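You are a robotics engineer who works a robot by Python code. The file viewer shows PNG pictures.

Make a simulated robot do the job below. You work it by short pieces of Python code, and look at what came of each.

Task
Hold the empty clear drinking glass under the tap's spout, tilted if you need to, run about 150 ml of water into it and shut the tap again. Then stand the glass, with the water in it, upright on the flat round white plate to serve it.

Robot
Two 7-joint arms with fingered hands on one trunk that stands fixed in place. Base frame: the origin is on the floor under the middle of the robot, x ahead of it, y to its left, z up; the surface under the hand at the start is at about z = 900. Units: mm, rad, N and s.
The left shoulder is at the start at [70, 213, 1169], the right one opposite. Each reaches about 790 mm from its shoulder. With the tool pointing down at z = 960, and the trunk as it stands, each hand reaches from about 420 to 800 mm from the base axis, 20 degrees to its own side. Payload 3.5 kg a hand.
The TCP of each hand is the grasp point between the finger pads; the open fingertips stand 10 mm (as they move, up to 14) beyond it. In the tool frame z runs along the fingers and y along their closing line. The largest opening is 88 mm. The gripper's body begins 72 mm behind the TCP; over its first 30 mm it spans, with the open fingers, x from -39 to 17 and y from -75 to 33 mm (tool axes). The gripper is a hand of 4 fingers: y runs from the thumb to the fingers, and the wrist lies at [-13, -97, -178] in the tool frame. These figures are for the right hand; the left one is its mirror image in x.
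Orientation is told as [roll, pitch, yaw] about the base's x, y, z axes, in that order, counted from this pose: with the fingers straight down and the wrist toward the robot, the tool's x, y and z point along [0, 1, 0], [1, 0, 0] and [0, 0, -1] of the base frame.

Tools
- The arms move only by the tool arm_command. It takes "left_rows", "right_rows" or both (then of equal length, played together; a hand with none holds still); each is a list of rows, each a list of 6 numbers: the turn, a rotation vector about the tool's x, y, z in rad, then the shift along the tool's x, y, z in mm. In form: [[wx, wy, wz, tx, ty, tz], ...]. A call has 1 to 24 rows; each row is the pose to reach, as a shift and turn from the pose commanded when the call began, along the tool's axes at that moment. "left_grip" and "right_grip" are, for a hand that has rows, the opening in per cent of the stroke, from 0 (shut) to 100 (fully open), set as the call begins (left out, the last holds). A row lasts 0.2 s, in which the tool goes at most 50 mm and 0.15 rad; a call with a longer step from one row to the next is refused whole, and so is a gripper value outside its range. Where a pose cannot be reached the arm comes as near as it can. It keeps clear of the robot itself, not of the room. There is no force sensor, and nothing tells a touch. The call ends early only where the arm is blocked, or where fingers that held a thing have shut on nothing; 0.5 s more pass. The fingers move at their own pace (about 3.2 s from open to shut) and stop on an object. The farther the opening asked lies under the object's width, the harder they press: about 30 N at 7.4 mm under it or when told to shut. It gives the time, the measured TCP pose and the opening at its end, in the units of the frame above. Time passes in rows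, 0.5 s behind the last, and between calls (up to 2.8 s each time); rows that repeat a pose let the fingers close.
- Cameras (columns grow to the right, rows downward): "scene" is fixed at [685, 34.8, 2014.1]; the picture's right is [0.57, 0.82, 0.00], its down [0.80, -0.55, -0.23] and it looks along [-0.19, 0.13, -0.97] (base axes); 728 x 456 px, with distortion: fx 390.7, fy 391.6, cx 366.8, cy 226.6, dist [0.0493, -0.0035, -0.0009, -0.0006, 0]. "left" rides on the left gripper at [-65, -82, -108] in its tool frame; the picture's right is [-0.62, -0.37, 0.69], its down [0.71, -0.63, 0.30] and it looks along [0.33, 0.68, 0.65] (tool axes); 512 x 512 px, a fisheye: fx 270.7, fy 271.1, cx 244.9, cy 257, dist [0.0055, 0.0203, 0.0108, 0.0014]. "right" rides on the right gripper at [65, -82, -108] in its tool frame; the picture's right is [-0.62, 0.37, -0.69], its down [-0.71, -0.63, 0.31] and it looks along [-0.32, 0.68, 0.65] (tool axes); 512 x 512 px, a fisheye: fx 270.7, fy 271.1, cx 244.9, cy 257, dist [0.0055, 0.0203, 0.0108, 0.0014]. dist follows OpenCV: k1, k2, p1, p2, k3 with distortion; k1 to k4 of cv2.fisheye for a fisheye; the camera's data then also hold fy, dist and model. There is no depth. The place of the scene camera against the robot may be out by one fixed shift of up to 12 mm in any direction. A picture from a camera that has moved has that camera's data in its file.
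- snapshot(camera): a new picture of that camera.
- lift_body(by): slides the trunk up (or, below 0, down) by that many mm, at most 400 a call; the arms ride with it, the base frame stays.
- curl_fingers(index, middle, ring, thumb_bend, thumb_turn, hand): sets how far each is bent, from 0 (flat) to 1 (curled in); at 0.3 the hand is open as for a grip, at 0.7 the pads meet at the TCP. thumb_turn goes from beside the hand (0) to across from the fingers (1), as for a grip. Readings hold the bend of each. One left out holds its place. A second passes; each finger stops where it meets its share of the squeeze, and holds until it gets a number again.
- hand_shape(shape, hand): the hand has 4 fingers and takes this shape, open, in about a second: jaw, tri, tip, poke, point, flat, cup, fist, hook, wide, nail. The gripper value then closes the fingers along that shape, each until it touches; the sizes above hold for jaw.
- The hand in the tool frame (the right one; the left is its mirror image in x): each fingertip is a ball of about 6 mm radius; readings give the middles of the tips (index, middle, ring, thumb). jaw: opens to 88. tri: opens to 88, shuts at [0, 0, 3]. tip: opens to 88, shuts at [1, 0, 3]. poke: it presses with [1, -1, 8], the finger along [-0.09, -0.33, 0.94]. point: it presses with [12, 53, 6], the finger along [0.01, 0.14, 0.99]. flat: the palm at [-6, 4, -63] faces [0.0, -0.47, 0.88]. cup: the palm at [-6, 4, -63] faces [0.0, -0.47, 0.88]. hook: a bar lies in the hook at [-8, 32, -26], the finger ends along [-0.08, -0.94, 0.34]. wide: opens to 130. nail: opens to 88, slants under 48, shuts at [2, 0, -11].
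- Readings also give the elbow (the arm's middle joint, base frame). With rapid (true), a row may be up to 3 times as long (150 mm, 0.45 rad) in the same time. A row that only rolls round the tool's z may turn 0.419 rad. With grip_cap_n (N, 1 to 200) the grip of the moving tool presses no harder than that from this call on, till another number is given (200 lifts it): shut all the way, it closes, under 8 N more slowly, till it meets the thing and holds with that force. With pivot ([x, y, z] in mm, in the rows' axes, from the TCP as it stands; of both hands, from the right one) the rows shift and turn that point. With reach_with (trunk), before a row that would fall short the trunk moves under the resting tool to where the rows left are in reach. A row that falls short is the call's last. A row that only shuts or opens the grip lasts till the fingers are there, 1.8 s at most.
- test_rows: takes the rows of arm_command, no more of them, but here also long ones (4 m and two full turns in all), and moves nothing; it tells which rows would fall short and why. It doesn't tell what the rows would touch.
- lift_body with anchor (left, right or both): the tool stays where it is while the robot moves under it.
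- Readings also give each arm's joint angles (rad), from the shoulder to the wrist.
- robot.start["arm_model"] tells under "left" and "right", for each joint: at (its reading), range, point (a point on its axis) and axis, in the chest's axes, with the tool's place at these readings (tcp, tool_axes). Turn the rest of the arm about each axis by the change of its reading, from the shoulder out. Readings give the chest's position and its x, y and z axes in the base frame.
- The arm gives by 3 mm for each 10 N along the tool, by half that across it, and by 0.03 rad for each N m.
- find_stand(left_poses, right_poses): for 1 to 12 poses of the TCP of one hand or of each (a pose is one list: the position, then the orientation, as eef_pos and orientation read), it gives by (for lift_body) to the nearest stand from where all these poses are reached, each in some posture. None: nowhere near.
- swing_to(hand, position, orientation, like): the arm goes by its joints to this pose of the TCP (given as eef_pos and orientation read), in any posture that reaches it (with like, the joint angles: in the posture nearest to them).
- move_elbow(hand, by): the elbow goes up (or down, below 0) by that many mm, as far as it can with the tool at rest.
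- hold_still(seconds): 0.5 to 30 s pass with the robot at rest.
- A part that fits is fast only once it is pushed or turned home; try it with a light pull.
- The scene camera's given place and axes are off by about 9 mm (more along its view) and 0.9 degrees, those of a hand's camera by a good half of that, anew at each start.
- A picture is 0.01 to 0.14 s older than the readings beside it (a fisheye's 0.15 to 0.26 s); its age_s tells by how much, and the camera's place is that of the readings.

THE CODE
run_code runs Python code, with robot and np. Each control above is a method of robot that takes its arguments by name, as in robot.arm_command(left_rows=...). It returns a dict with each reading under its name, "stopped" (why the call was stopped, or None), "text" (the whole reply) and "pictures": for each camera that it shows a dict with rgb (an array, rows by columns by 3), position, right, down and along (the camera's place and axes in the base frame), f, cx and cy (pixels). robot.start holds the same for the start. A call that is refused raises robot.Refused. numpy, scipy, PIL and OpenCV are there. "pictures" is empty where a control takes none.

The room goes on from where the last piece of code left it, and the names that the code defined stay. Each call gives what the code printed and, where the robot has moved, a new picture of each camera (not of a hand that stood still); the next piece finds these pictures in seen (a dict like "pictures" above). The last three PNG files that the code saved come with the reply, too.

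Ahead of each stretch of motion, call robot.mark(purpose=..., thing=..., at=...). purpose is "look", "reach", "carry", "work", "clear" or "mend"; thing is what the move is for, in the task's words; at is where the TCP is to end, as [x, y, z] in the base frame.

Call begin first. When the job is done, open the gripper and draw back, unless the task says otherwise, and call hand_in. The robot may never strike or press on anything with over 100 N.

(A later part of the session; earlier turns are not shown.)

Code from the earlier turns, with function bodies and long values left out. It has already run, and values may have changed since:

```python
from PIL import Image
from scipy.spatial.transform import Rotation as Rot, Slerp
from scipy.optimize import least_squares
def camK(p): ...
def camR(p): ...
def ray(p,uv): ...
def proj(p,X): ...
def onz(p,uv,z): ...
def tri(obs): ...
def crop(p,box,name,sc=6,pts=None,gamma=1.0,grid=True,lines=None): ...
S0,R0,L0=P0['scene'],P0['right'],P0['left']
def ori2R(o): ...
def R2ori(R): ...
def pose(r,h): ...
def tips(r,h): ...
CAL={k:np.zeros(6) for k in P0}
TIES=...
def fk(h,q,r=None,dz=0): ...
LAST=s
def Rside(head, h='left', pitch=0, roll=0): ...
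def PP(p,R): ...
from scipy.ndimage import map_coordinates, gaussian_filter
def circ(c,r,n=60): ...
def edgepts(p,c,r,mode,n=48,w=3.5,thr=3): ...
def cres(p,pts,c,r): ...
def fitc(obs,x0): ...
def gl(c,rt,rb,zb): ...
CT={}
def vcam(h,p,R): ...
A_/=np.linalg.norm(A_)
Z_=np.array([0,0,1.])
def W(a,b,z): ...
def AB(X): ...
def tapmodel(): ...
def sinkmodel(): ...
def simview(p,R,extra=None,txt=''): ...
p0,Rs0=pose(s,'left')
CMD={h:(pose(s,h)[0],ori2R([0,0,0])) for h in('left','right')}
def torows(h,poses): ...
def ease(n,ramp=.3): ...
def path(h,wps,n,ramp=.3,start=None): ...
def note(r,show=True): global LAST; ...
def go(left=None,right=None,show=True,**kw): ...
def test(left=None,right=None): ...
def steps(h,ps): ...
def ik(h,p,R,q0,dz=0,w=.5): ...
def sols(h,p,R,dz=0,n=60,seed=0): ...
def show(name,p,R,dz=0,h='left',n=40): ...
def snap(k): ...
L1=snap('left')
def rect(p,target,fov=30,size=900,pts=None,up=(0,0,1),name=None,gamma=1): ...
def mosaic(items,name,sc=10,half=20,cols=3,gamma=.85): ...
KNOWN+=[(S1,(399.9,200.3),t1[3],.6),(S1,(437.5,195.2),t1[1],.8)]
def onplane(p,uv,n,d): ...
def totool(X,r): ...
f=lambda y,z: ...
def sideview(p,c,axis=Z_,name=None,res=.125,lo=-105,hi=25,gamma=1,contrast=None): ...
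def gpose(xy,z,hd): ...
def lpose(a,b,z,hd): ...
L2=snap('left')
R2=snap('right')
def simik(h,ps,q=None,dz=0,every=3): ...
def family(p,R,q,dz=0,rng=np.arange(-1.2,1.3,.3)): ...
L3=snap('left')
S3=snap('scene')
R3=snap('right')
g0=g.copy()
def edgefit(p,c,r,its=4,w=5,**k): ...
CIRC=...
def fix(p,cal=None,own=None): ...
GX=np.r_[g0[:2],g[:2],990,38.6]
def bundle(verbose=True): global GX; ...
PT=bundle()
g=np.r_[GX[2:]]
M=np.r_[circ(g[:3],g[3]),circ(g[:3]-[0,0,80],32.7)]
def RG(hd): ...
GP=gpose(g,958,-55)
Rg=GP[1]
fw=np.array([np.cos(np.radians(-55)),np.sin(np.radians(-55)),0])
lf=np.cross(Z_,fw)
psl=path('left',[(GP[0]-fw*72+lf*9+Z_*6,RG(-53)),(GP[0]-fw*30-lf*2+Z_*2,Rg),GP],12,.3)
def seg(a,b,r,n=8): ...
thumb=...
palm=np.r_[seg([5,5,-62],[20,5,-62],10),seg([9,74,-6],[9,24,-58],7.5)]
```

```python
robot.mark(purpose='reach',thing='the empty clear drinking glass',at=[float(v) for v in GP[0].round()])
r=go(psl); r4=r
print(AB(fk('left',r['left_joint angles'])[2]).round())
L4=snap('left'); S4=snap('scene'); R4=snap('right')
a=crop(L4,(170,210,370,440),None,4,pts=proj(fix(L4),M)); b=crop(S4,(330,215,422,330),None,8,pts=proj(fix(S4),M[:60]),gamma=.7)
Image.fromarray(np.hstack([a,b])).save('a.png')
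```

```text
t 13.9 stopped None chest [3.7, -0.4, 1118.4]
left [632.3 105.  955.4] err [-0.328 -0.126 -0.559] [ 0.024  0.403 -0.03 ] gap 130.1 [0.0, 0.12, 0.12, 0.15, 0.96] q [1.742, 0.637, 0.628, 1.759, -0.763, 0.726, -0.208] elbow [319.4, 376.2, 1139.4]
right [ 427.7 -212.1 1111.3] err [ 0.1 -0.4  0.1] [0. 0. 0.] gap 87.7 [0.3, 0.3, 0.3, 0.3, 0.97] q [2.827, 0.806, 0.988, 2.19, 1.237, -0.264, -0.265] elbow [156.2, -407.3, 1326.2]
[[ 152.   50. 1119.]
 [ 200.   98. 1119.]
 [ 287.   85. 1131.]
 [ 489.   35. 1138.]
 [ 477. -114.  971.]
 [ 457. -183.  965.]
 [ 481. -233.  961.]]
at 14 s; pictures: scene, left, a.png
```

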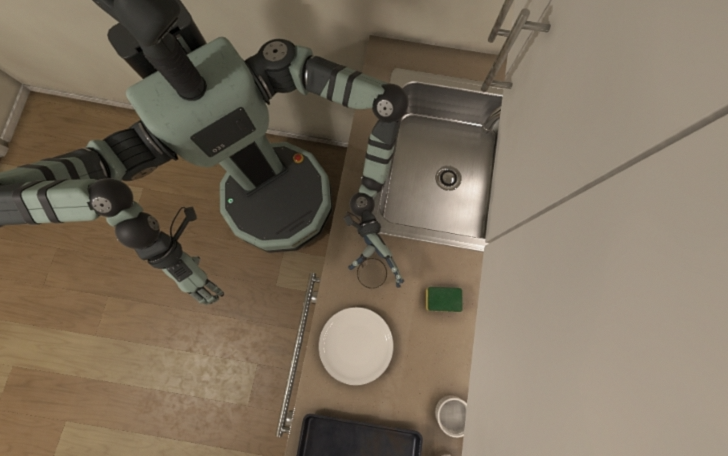

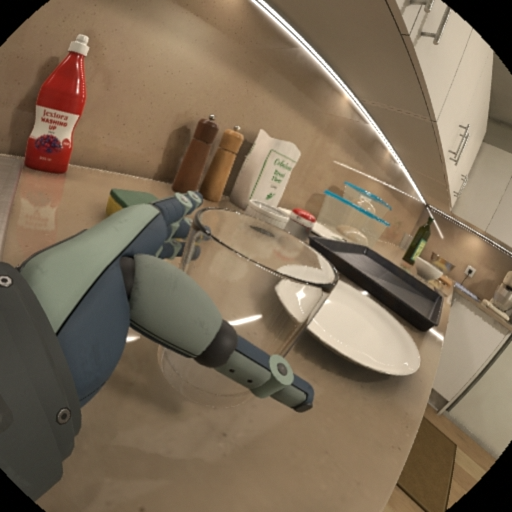

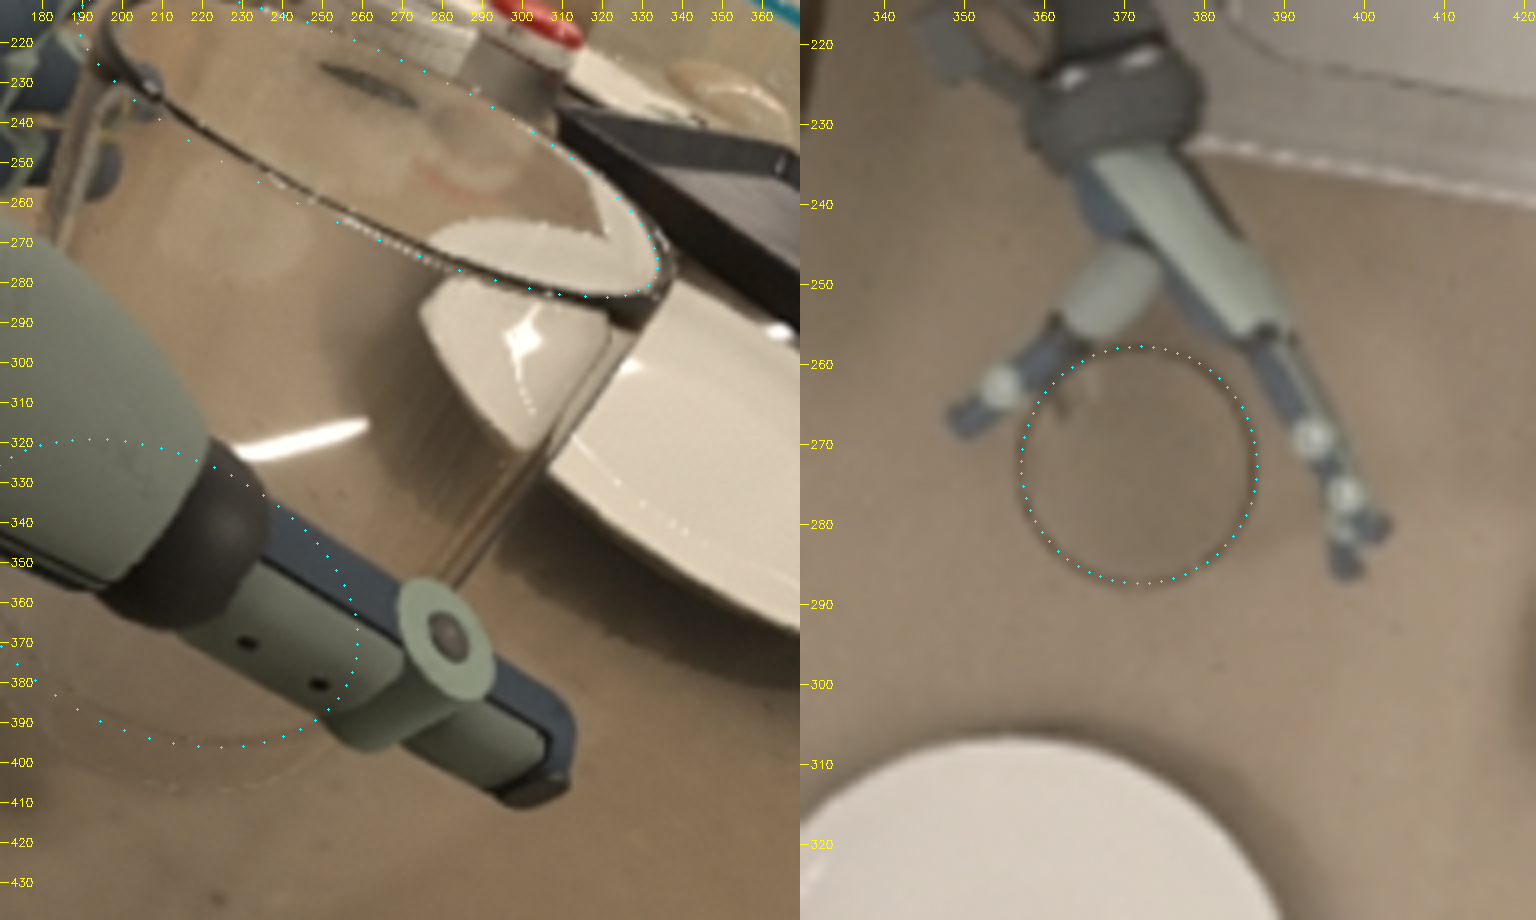

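```python
r=note(robot.curl_fingers(hand='left',middle=0.7,ring=0.7,thumb_bend=0.7)); print(r['left_fingertips'])
```

```text
t 15.2 stopped None chest [2.3, -0.0, 1119.5]
left [632.9 103.2 955.9] err [ 0.272 -1.926 -0.059] [ 0.024  0.403 -0.087] gap 107.7 [0.0, 0.37, 0.39, 0.33, 0.98] q [1.742, 0.635, 0.628, 1.761, -0.764, 0.726, -0.209] elbow [320.8, 374.2, 1139.8]
right [ 428.2 -211.6 1112.3] err [0.6 0.1 1.1] [ 0.115  0.    -0.   ] gap 87.7 [0.3, 0.3, 0.3, 0.3, 0.97] q [2.827, 0.806, 0.988, 2.19, 1.237, -0.264, -0.265] elbow [156.2, -407.3, 1326.2]
[[-9.9, 82.1, -21.0], [11.9, 41.4, 6.9], [23.7, 39.8, 1.5], [-2.3, -38.2, 4.1]]
at 15 s; pictures: scene, left
```

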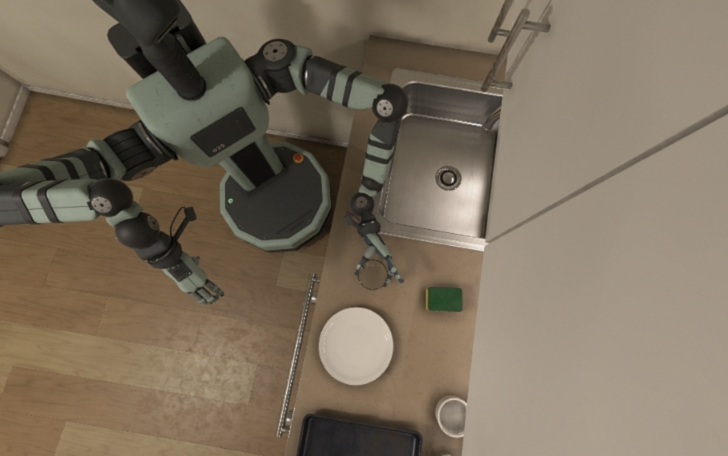

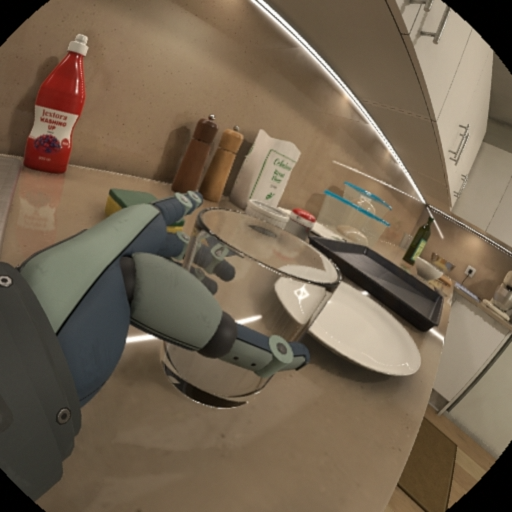

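```python
r5=LAST
L5=snap('left'); S5=snap('scene'); R5=snap('right')
def campose(p):
    h=p['name']; R=camR(p).T@CT[h][1]; U,_,V=np.linalg.svd(R); R=U@V; return p['position']-R@CT[h][0],R
print(campose(L5)[0],pose(r5,'left')[0])
def circ3(c,ax,r,n=72):
    ax=np.array(ax,float)/np.linalg.norm(ax); u=np.cross(ax,[0,1,0]); u/=np.linalg.norm(u); v=np.cross(ax,u); t=np.linspace(0,2*np.pi,n,endpoint=False)
    return np.array(c)+r*(np.outer(np.cos(t),u)+np.outer(np.sin(t),v))
def glassmodel(c,ax,lev=None):
    ax=np.array(ax,float)/np.linalg.norm(ax)
    m=[circ3(c,ax,38.7),circ3(c-80*ax,ax,32.7),circ3(c-90*ax,ax,35)]
    if lev is not None: m.append(circ3(c-(80-lev)*ax,Z_,33+.056*lev))
    return np.concatenate(m)
a=crop(L4,(150,190,350,420),None,4); b=crop(L5,(150,190,350,420),None,4)
Image.fromarray(np.hstack([a,b])).save('a.png')
a=crop(R4,(20,10,140,120),None,6); b=crop(R5,(20,10,140,120),None,6)
Image.fromarray(np.hstack([a,b])).save('b.png')
crop(S5,(340,230,415,300),'c.png',10,pts=proj(fix(S5),M[:60]),gamma=.7);
```

```text
[631.792 104.307 954.204] [632.9 103.2 955.9]
at 15 s; pictures: a.png, b.png, c.png
```

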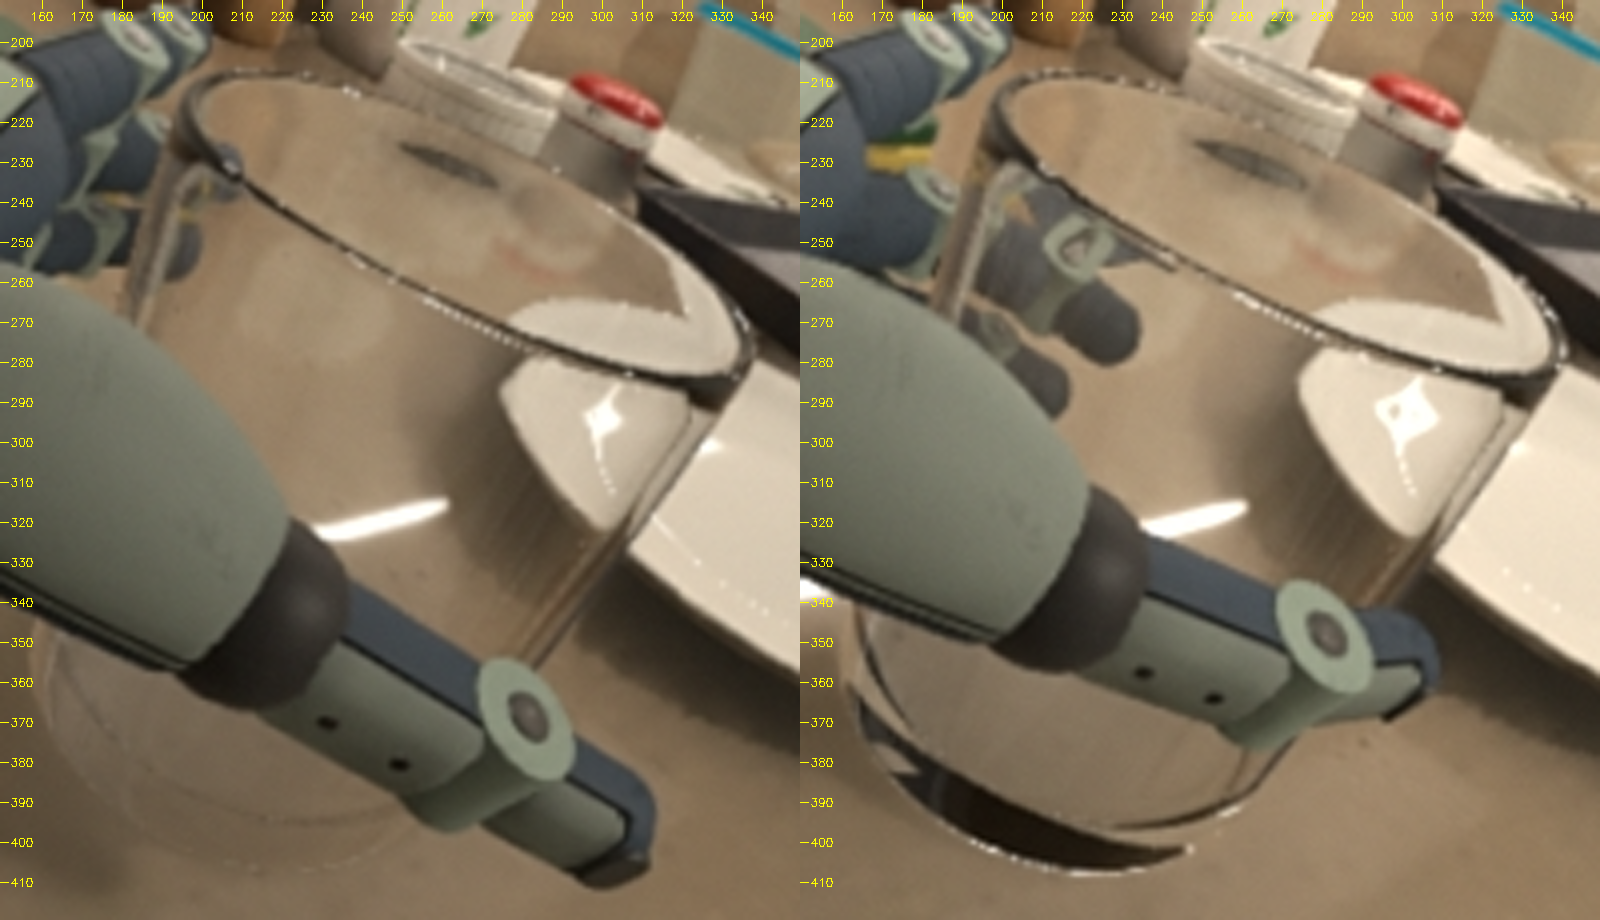

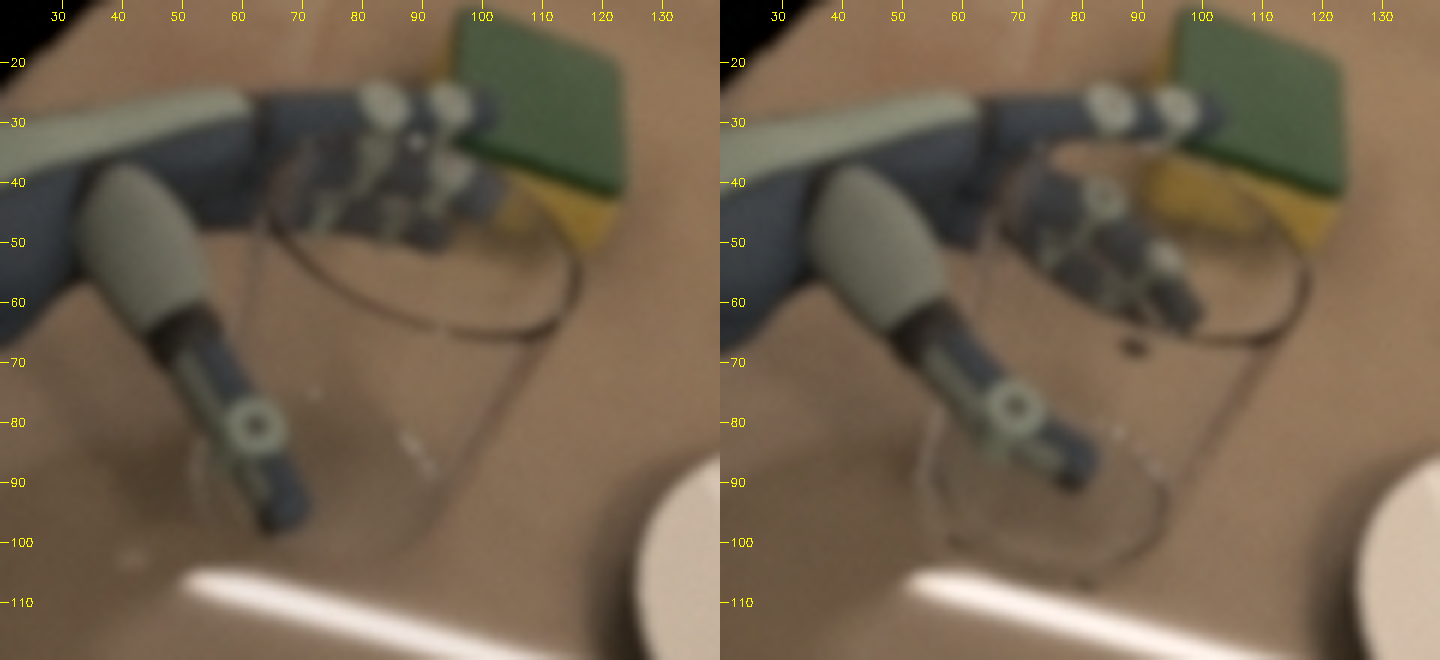

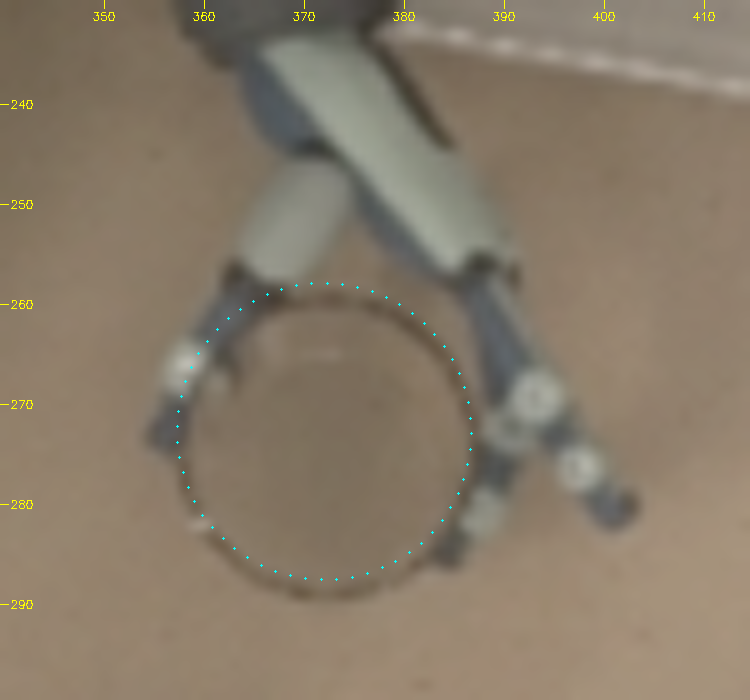

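```python
OUT=PT['outlet']
SP=gpose(OUT,1030,15)
robot.mark(purpose='carry',thing="the drinking glass, to hold it under the tap's spout",at=[float(v) for v in SP[0].round()])
ps=path('left',[(GP[0]+[0,2,28],Rg),gpose([620,150],1020,-48)],7,.35)
r=go(ps); r6=r; print(r['left_fingertips'])
L6=snap('left'); S6=snap('scene'); R6=snap('right')
a=crop(L5,(150,190,350,420),None,4); b=crop(L6,(150,190,350,420),None,4)
Image.fromarray(np.hstack([a,b])).save('a.png')
```

```text
t 16.9 stopped None chest [2.8, 0.5, 1119.0]
left [ 627.3  142.1 1015.9] err [ 2.165 -0.726 -2.059] [ 0.143  0.467 -0.412] gap 109.3 [0.0, 0.37, 0.39, 0.33, 1.0] q [1.937, 0.787, 0.665, 1.943, -0.552, 0.829, -0.152] elbow [284.6, 407.4, 1175.6]
right [ 428.7 -211.7 1112.5] err [1.1 0.  1.3] [0. 0. 0.] gap 87.7 [0.3, 0.3, 0.3, 0.3, 0.97] q [2.827, 0.806, 0.988, 2.189, 1.237, -0.265, -0.265] elbow [156.2, -407.3, 1326.2]
[[-9.9, 82.1, -21.0], [13.6, 41.3, 6.5], [28.9, 39.2, 1.1], [4.6, -39.3, 4.4]]
at 17 s; pictures: scene, left, a.png
```

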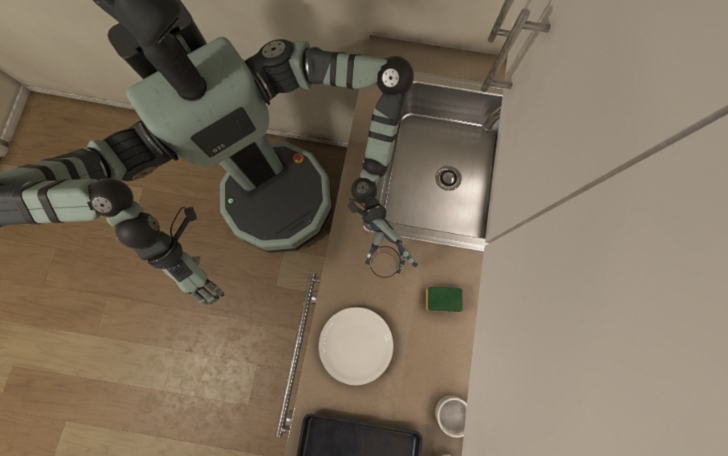

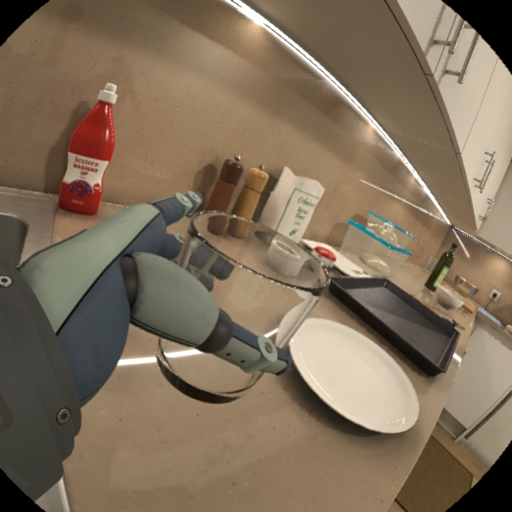

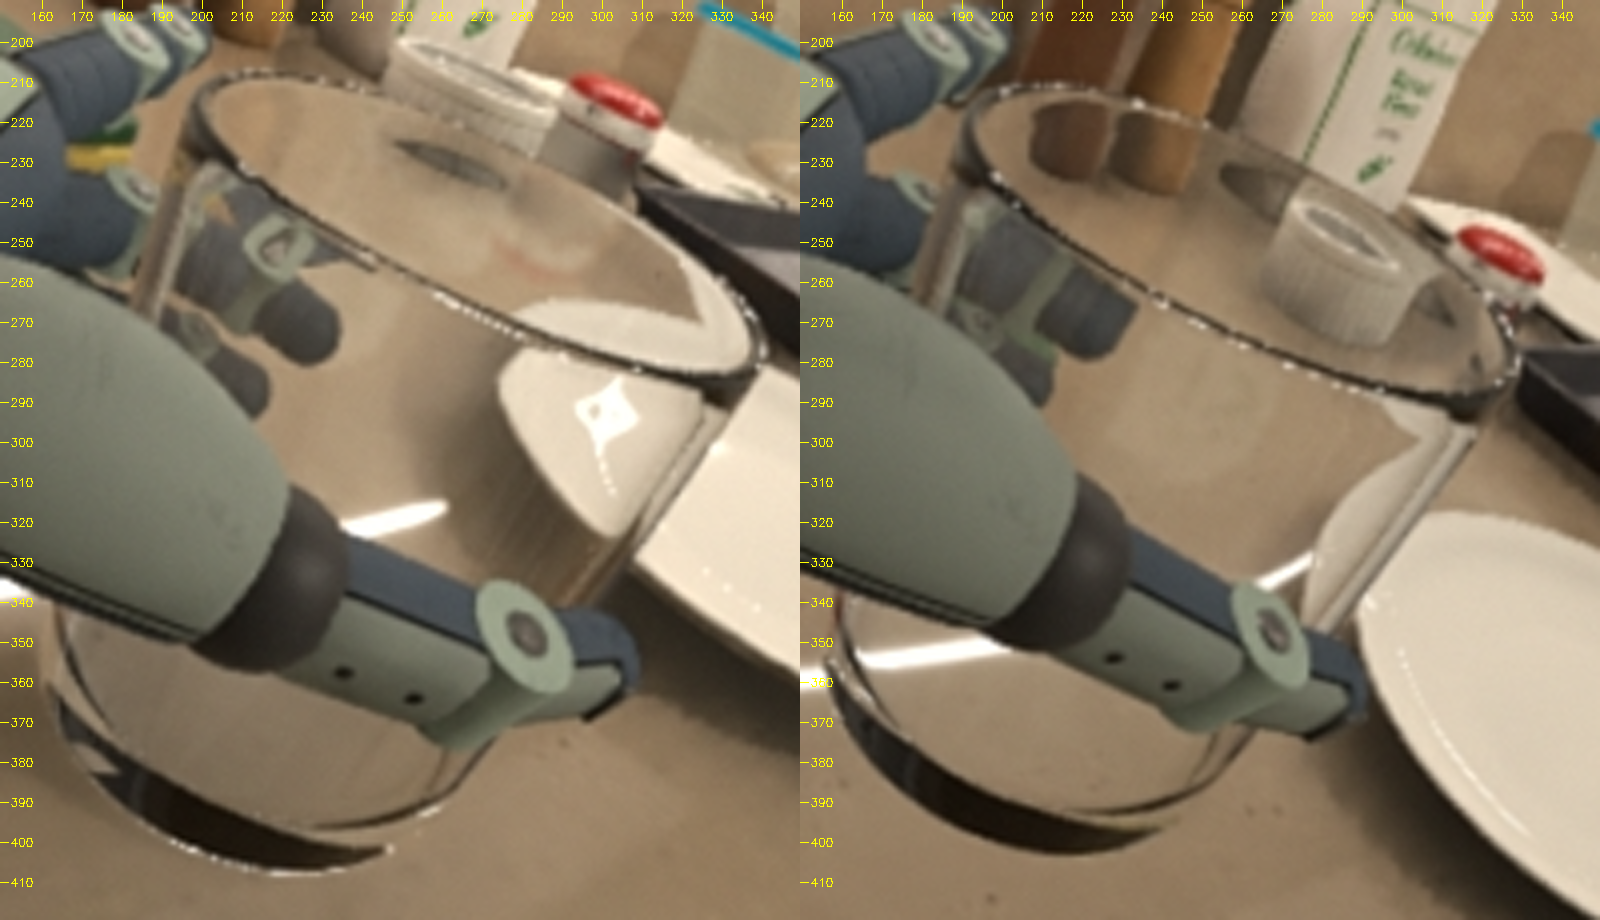

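```python
def curveedges(p,X,mode='dark',w=3,thr=8,cam=None):
    gi=gaussian_filter(p['rgb'].astype(float).mean(2),.6)
    uv=proj(cam or fix(p),X); tg=np.roll(uv,-1,0)-np.roll(uv,1,0); nr=np.c_[tg[:,1],-tg[:,0]]; nr/=np.linalg.norm(nr,axis=1)[:,None]
    nr*=np.sign(((uv-uv.mean(0))*nr).sum(1))[:,None]; ts=np.arange(-w,w+.01,.2); out=[]
    f=lambda o:map_coordinates(gi,(uv[:,None]+(ts+o)[None,:,None]*nr[:,None])[...,::-1].transpose(2,0,1),order=1)
    sc=(np.minimum(f(-2.5),f(2.5))-f(0)) if mode=='dark' else f(1)-f(-1)
    i=sc.argmax(1); ok=(sc.max(1)>thr)&(i>0)&(i<len(ts)-1)
    return (uv+ts[i][:,None]*nr)[ok]
def curveres(cam,pts,X):
    C=proj(cam,X); n=len(C); i=np.linalg.norm(pts[:,None]-C[None],axis=2).argmin(1)
    tg=C[(i+1)%n]-C[i-1]; tg/=np.linalg.norm(tg,axis=1)[:,None]; e=pts-C[i]; return e[:,0]*tg[:,1]-e[:,1]*tg[:,0]
def fitglass(pl_,others,c,ax=Z_,rim0=None,base0=None):
    x=np.r_[c,ax[0]/ax[2],ax[1]/ax[2]]
    AX=lambda x:np.r_[x[3:5],1]/np.linalg.norm(np.r_[x[3:5],1])
    for it in range(4):
        obs=[]
        e=curveedges(pl_,circ3(x[:3],AX(x),38.7),w=5 if it<2 else 2.5) if (it or rim0 is None) else np.array(rim0,float); obs.append((pl_,e,0,38.7))
        e=curveedges(pl_,circ3(x[:3]-90*AX(x),AX(x),35),'edge',w=5 if it<2 else 2.5,thr=15) if (it or base0 is None) else np.array(base0,float)
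        e=e[(e[:,1]>355+(e[:,0]-150)*.3)]; obs.append((pl_,e,90,35))
        if it:
            for p in others: obs.append((p,curveedges(p,circ3(x[:3],AX(x),38.7),w=2.5,thr=5),0,38.7))
        obs=[o for o in obs if len(o[1])]
        o=least_squares(lambda x:np.concatenate([curveres(fix(p),e,circ3(x[:3]-d*AX(x),AX(x),r_,300)) for p,e,d,r_ in obs]),x,loss='cauchy' if it else 'linear',f_scale=.7,x_scale=[1,1,1,.01,.01]); x=o.x
    p,R=campose(pl_)
    print('rim',x[:3],'tilt deg',np.degrees(x[3:]),'in tool',R.T@(x[:3]-p),R.T@AX(x),'res',np.median(np.abs(o.fun)),[len(o[1]) for o in obs])
    return x[:3],AX(x),R.T@(x[:3]-p),R.T@AX(x)
G5=fitglass(L5,[S5,R5],g[:3]+[2,-2,0],rim0=[(198,217),(212,207.5),(238,211),(315,246),(340,277),(325,284),(290,276),(250,258),(215,237)],base0=[(170,384),(185,397),(200,404),(220,408),(240,405)])
G6=fitglass(L6,[S6],campose(L6)[0]+campose(L6)[1]@G5[2],rim0=[(191,222),(205,211),(234,215),(300,248),(329,281),(315,289),(280,280),(240,262),(205,239)],base0=[(164,378),(180,393),(195,400),(215,403),(235,400)])
crop(L6,(140,190,350,420),'a.png',5,pts=proj(fix(L6),glassmodel(*G6[:2])));
```

```text
rim [629.406 110.008 991.534] tilt deg [-0.11   2.029] in tool [-34.493   7.205 -13.789] [-0.954  0.182 -0.24 ] res 0.5059145892583697 [23, 21, 56, 24]
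rim [ 626.555  149.663 1048.629] tilt deg [-2.001 -0.699] in tool [-30.169   8.525 -12.938] [-0.965  0.13  -0.228] res 0.29776491609335765 [34, 25, 65]
at 17 s; pictures: a.png
```

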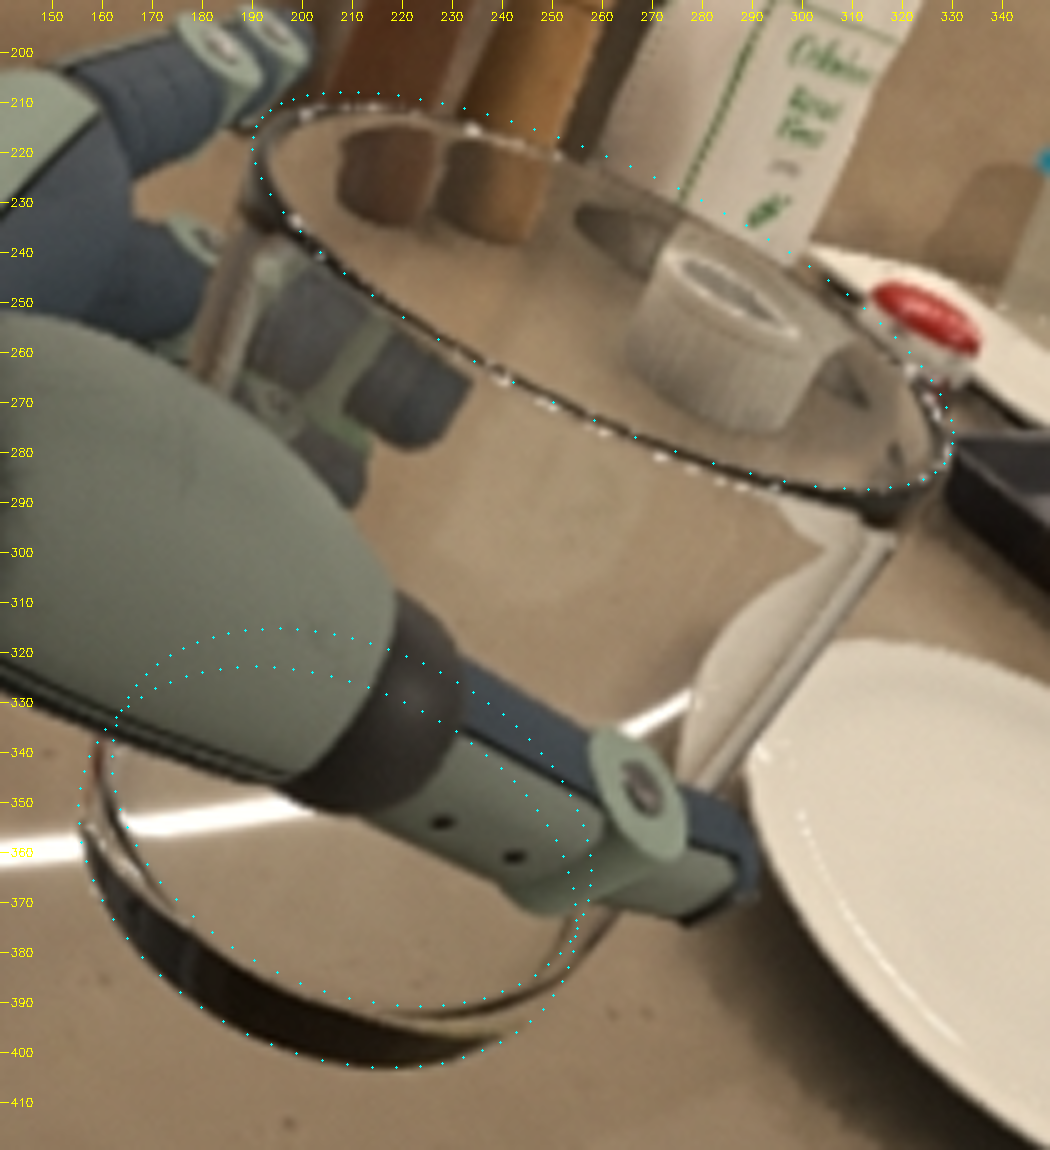

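```python
RIM=G6[2]
def rimpose(X,hd): R=RG(hd); return np.array(X,float)-R@RIM,R
SP=rimpose([OUT[0],OUT[1],1062],15)
ps=path('left',[rimpose([585,360,1062],-15),SP],16,.3)
print(steps('left',ps),test(ps)); simik('left',ps)
r=go(ps); r7=r; print(r['left_fingertips']); print(AB(fk('left',r['left_joint angles'])[2]).round())
L7=snap('left'); S7=snap('scene')
```

```text
(np.float64(37.51036885868179), 0.09931451555348682) every row is in reach
left fingertips at the last pose, as now bent (base frame): [[480.0, 615.0, 1057.0], [509.0, 585.0, 1021.0], [500.0, 583.0, 1007.0], [526.0, 506.0, 1016.0]]
2 [ 623.  178. 1021.] [ 1.95  0.85  0.64  1.97 -0.57  0.9  -0.18] 0.0 elbow [ 492.  103. 1175.] j5 [ 481.  -72. 1036.] j6 [ 464. -142. 1029.]
5 [ 608.  276. 1027.] [ 2.02  1.03  0.58  2.05 -0.59  1.04 -0.26] 0.0 elbow [ 487.  157. 1169.] j5 [ 489.  -23. 1038.] j6 [ 481.  -95. 1035.]
8 [ 582.  384. 1029.] [ 2.09  1.21  0.52  2.06 -0.63  1.18 -0.35] 0.0 elbow [ 474.  208. 1156.] j5 [ 500.   23. 1033.] j6 [ 504.  -49. 1037.]
11 [ 542.  486. 1029.] [ 2.18  1.38  0.43  2.03 -0.75  1.29 -0.5 ] 0.0 elbow [ 455.  249. 1137.] j5 [ 511.   66. 1022.] j6 [ 528.   -2. 1037.]
14 [ 514.  539. 1029.] [ 2.23  1.46  0.39  2.   -0.83  1.33 -0.61] 0.0 elbow [ 444.  268. 1125.] j5 [ 518.   88. 1014.] j6 [ 543.   24. 1037.]
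15 [ 512.  543. 1029.] [ 2.24  1.47  0.39  1.99 -0.84  1.33 -0.62] 0.0 elbow [ 443.  269. 1124.] j5 [ 518.   90. 1014.] j6 [ 544.   26. 1037.]
t 21.3 stopped None chest [3.1, 1.6, 1119.3]
left [ 513.4  540.5 1028.1] err [ 1.002 -2.052 -0.701] [-0.166  0.554 -0.07 ] gap 109.2 [0.0, 0.37, 0.39, 0.33, 1.0] q [2.265, 1.473, 0.374, 2.004, -0.822, 1.34, -0.625] elbow [118.3, 505.7, 1123.7]
right [ 429.3 -209.8 1110.6] err [ 1.7  1.9 -0.6] [0. 0. 0.] gap 87.7 [0.3, 0.3, 0.3, 0.3, 0.97] q [2.824, 0.806, 0.988, 2.189, 1.236, -0.262, -0.267] elbow [156.2, -407.3, 1326.2]
[[-9.9, 82.1, -21.0], [13.6, 41.3, 6.5], [28.9, 39.2, 1.1], [4.6, -39.3, 4.4]]
[[ 153.   52. 1119.]
 [ 201.  100. 1119.]
 [ 269.  157. 1125.]
 [ 443.  271. 1124.]
 [ 518.   89. 1017.]
 [ 543.   26. 1040.]
 [ 597.   31. 1036.]]
at 21 s; pictures: scene, left
```

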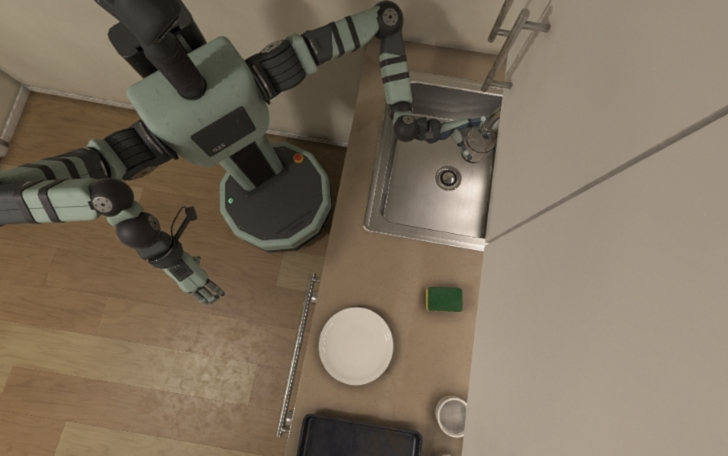

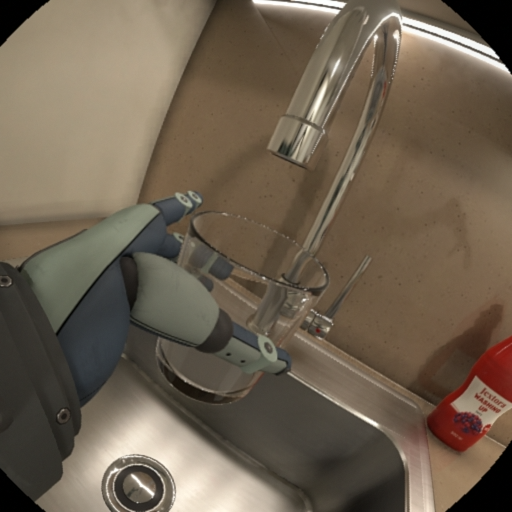

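```python
G7=fitglass(L7,[],campose(L7)[0]+campose(L7)[1]@G6[2],campose(L7)[1]@G6[3])
crop(L7,(285,245,385,345),'a.png',10,pts=proj(fix(L7),[PT['levtip'],PT['reddot']]))
crop(L7,(140,100,350,420),'b.png',4,pts=proj(fix(L7),np.r_[glassmodel(*G7[:2],lev=41),[OUT-Z_*d for d in range(0,130,5)],circ(OUT,12.5,24)]))
print(proj(fix(L7),[PT['levtip'],PT['reddot'],OUT,PT['drain']]))
L7s=[snap('left')['rgb'] for i in range(3)]; S7s=[snap('scene')['rgb'] for i in range(3)]
print(np.std(np.array(L7s,float),0).mean(),np.std(np.array(S7s,float),0).mean())
crop(S7,(420,90,520,200),'c.png',9,gamma=.8);
```

```text
rim [ 509.918  548.598 1059.181] tilt deg [ 0.101 -1.037] in tool [-27.773  11.169 -10.237] [-0.963  0.154 -0.221] res 0.35998848338825895 [38, 19]
[[371.673 254.629]
 [320.889 329.753]
 [295.49  156.852]
 [141.595 488.787]]
3.329630081804263 0.5367571481434257
at 21 s; pictures: a.png, b.png, c.png
```

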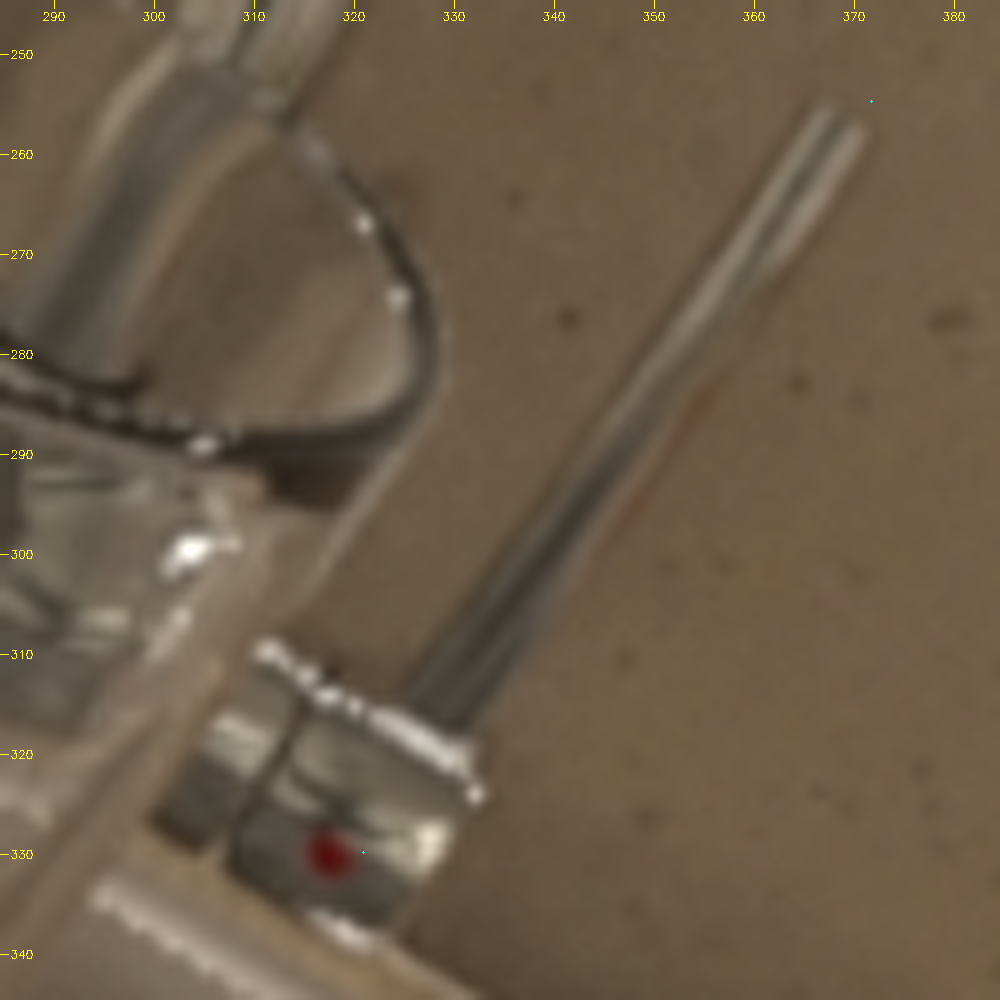

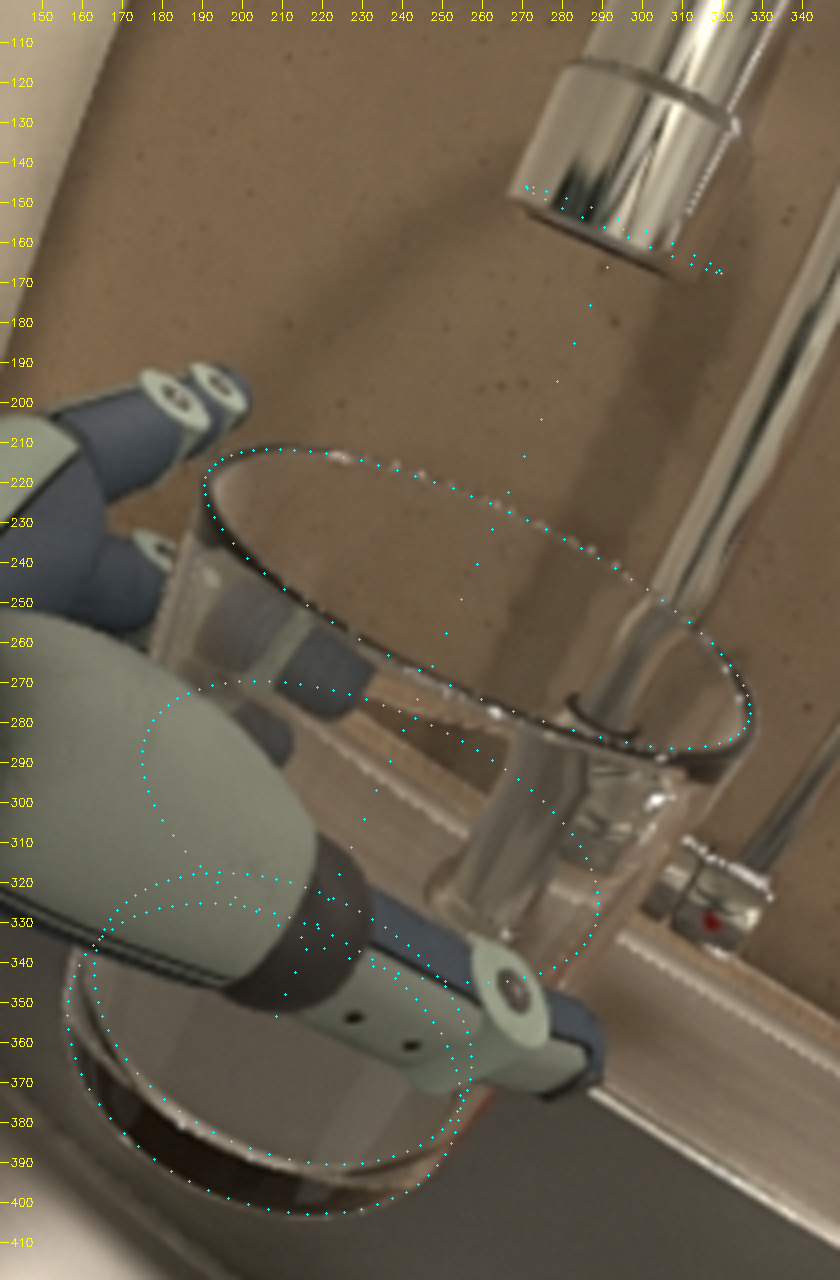

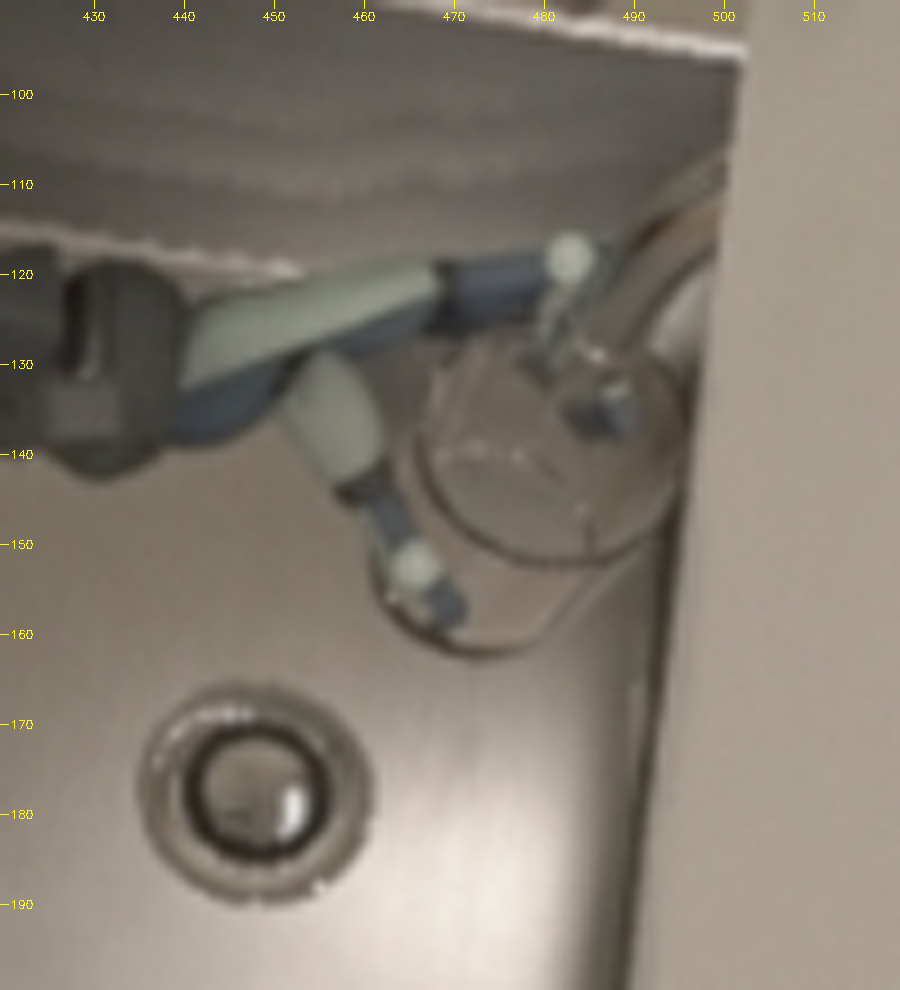

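```python
TIES['levtip'].append((L7,(369,256.3))); TIES['reddot'].append((L7,(317.6,330.2))); TIES['outlet'].append((L7,(290.5,159.7)))
for uv,X,sg in (((195.5,198.5),(-9.9,82.1,-21),1.2),((281,362),(4.6,-39.3,4.4),2.5),((302,398),(-1,-61.5,-4.6),3),((201,231),(8.8,74.5,-5.6),1.2),((185,250),(26.2,69.5,-9.3),1.2)):
    Xw=p0+Rs0@np.array(X); print(uv,proj(fix(L0,own=0),Xw)); KNOWN.append((L0,uv,Xw,sg))
CIRC[1].append((L4,edgefit(L4,g[:3],38.6,w=6)[0]))
import inspect
def bundle():
    global GX
    names=list(TIES); X0=np.array([tri([(fix(p),uv) for p,uv in TIES[n]])[0] for n in names]); ks=['scene','left','right']
    pics={id(p):p for n in names for p,uv in TIES[n] if p['name']!='scene'}; pics.update({id(p):p for C in CIRC for p,e in C if p['name']!='scene'}); ids=list(pics); n0=24+6*len(ids)
    def res(x):
        cal={k:x[6*i:6*i+6] for i,k in enumerate(ks)}; G=x[18:24]; own=dict(zip(ids,x[24:n0].reshape(-1,6))); X=x[n0:].reshape(-1,3); r=[]; cache={}
        def F(p):
            if id(p) not in cache: cache[id(p)]=fix(p,cal,own.get(id(p),0))
            return cache[id(p)]
        for k in ks:
            f=1 if k=='scene' else .55
            r+=list(cal[k][:3]/(.013*f))+list(cal[k][3:]/((9 if k=='scene' else 7)*f))
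        for v in own.values(): r+=list(v[:3]/.002)+list(v[3:]/1.2)
        for p,uv,Xk,sg in KNOWN: r+=list((proj(fix(p,cal,0),Xk)-uv)/sg)
        for n,Xn in zip(names,X):
            for p,uv in TIES[n]: r+=list((proj(F(p),Xn)-uv)/.6)
        for i,C in enumerate(CIRC):
            for p,e in C: r+=list(cres(F(p),e[::3],[G[2*i],G[2*i+1],G[4]],G[5])/.8)
        return np.array(r)
    x0=np.r_[np.concatenate([CAL[k] for k in ks]),GX,np.zeros(6*len(ids)),X0.ravel()]
    o=least_squares(res,x0,x_scale=np.r_[np.tile([.01]*3+[5]*3,3),np.ones(6)*3,np.tile([.01]*3+[5]*3,len(ids)),np.ones(X0.size)*5],loss='soft_l1',f_scale=2,max_nfev=12)
    for i,k in enumerate(ks): CAL[k]=o.x[6*i:6*i+6]
    for i,v in zip(ids,o.x[24:n0].reshape(-1,6)): pics[i]['own']=v
    GX=o.x[18:24]; out=dict(zip(names,o.x[n0:].reshape(-1,3)))
    print(CAL,o.cost,GX)
    for n in ('reddot','outlet','levtip','knob'): print(n,out[n].round(1),AB(out[n]).round(1),[round(float(np.linalg.norm(proj(fix(p),out[n])-uv)),1) for p,uv in TIES[n]])
    return out
PT=bundle(); print(L7['own'])
for n,a,b in (('DIP',(397.3,276.3),(194.5,196)),('PIP',(393,269.3),(183.5,199))):
    X,e=tri([(fix(S5),a),(fix(L5),b)]); p,R=campose(L5); print(n,R.T@(X-p),e)
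for n,uv in dict(levbase=(328.5,316),capend=(327,331),gap=(311.5,322)).items(): print(n,AB(onplane(L7,uv,A_,933)))
```

```text
(195.5, 198.5) [194.247 198.296]
(281, 362) [280.652 361.99 ]
(302, 398) [299.171 395.909]
(201, 231) [199.101 231.191]
(185, 250) [184.117 250.702]
{'scene': array([ 0.016, -0.006,  0.   , 11.628,  6.711, -6.743]), 'right': array([-0.003,  0.005, -0.005,  1.666, -0.255, -9.884]), 'left': array([ 0.005,  0.   , -0.006,  1.196,  3.971, -1.529])} 76.5966561037073 [676.943 184.831 627.604 112.423 990.31   38.732]
reddot [667.3 626.8 952.3] [914.8 -36.4 952.3] [0.7, 0.1, 0.1, 0.4]
outlet [ 505.   544.2 1105.8] [ 742.1   21.4 1105.8] [0.6, 0.3, 0.5, 0.1]
levtip [ 686.7  635.1 1055.8] [ 934.3  -44.4 1055.8] [0.3, 0.4, 0.1, 0.1]
knob [498.8 807.6 925.5] [925.6 210.5 925.5] [0.3, 0.8, 1.1]
[ 0.    -0.001  0.     1.734 -0.318 -0.769]
DIP [-14.86   70.634 -29.02 ] [0.6, 0.6]
PIP [-15.333  53.78  -42.21 ] [0.5, 0.5]
levbase [933.    -38.798 967.608]
capend [933.    -47.523 949.061]
gap [933.    -24.522 948.6  ]
at 21 s; pictures: none, as the robot has not moved
```

```python
OUT=PT['outlet']; TIP=np.array([-9.9,82.1,-21.]); HL=8
PRE=lpose(902,-26,1047,HL)
ps=path('left',[PRE],8,.35)
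print(steps('left',ps),test(ps)); simik('left',ps)
robot.mark(purpose='reach',thing="the tap's lever",at=[float(v) for v in lpose(939,-27,1047,HL)[0].round()])
r=go(ps); r8=r; print(r['left_fingertips']); print(AB(fk('left',r['left_joint angles'])[2]).round()); print(AB(tips(r,'left')))
```

```text
(np.float64(31.793851953812013), 0.023494816853769748) every row is in reach
left fingertips at the last pose, as now bent (base frame): [[654.0, 624.0, 1047.0], [679.0, 591.0, 1011.0], [670.0, 590.0, 997.0], [686.0, 511.0, 1006.0]]
2 [ 563.  544. 1026.] [ 2.04  1.38  0.71  1.84 -0.26  1.27 -0.13] 0.0 elbow [ 459.  246. 1133.] j5 [ 556.   66. 1045.] j6 [ 581.   -1. 1034.]
5 [ 655.  548. 1020.] [1.8  1.12 0.96 1.44 0.02 1.06 0.17] 0.0 elbow [ 488.  172. 1136.] j5 [ 616.    7. 1057.] j6 [ 650.  -50. 1029.]
7 [ 677.  549. 1019.] [1.75 1.05 0.99 1.32 0.04 1.   0.2 ] 0.0 elbow [ 493.  151. 1134.] j5 [ 630.   -8. 1057.] j6 [ 667.  -63. 1028.]
t 23.6 stopped None chest [3.7, 1.3, 1119.2]
left [ 678.8  548.3 1017.4] err [ 1.473 -0.473 -1.752] [-0.018  0.351  0.073] gap 109.6 [0.0, 0.37, 0.39, 0.33, 1.0] q [1.789, 1.045, 0.944, 1.328, 0.065, 0.998, 0.236] elbow [239.7, 453.0, 1140.1]
right [ 429.3 -209.9 1110.6] err [ 1.7  1.8 -0.6] [0. 0. 0.] gap 87.7 [0.3, 0.3, 0.3, 0.3, 0.97] q [2.827, 0.806, 0.988, 2.192, 1.237, -0.264, -0.265] elbow [156.2, -407.3, 1326.2]
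[[-9.9, 82.1, -21.0], [13.6, 41.3, 6.5], [28.9, 39.2, 1.1], [4.6, -39.3, 4.4]]
[[ 153.   52. 1119.]
 [ 202.   99. 1119.]
 [ 287.  122. 1129.]
 [ 493.  150. 1139.]
 [ 629.   -9. 1060.]
 [ 665.  -63. 1028.]
 [ 720.  -64. 1024.]]
[[ 902.73   -27.452 1045.385]
 [ 897.011  -68.503 1009.956]
 [ 890.562  -62.819  996.036]
 [ 845.336 -130.875 1005.346]]
at 24 s; pictures: scene, left
```

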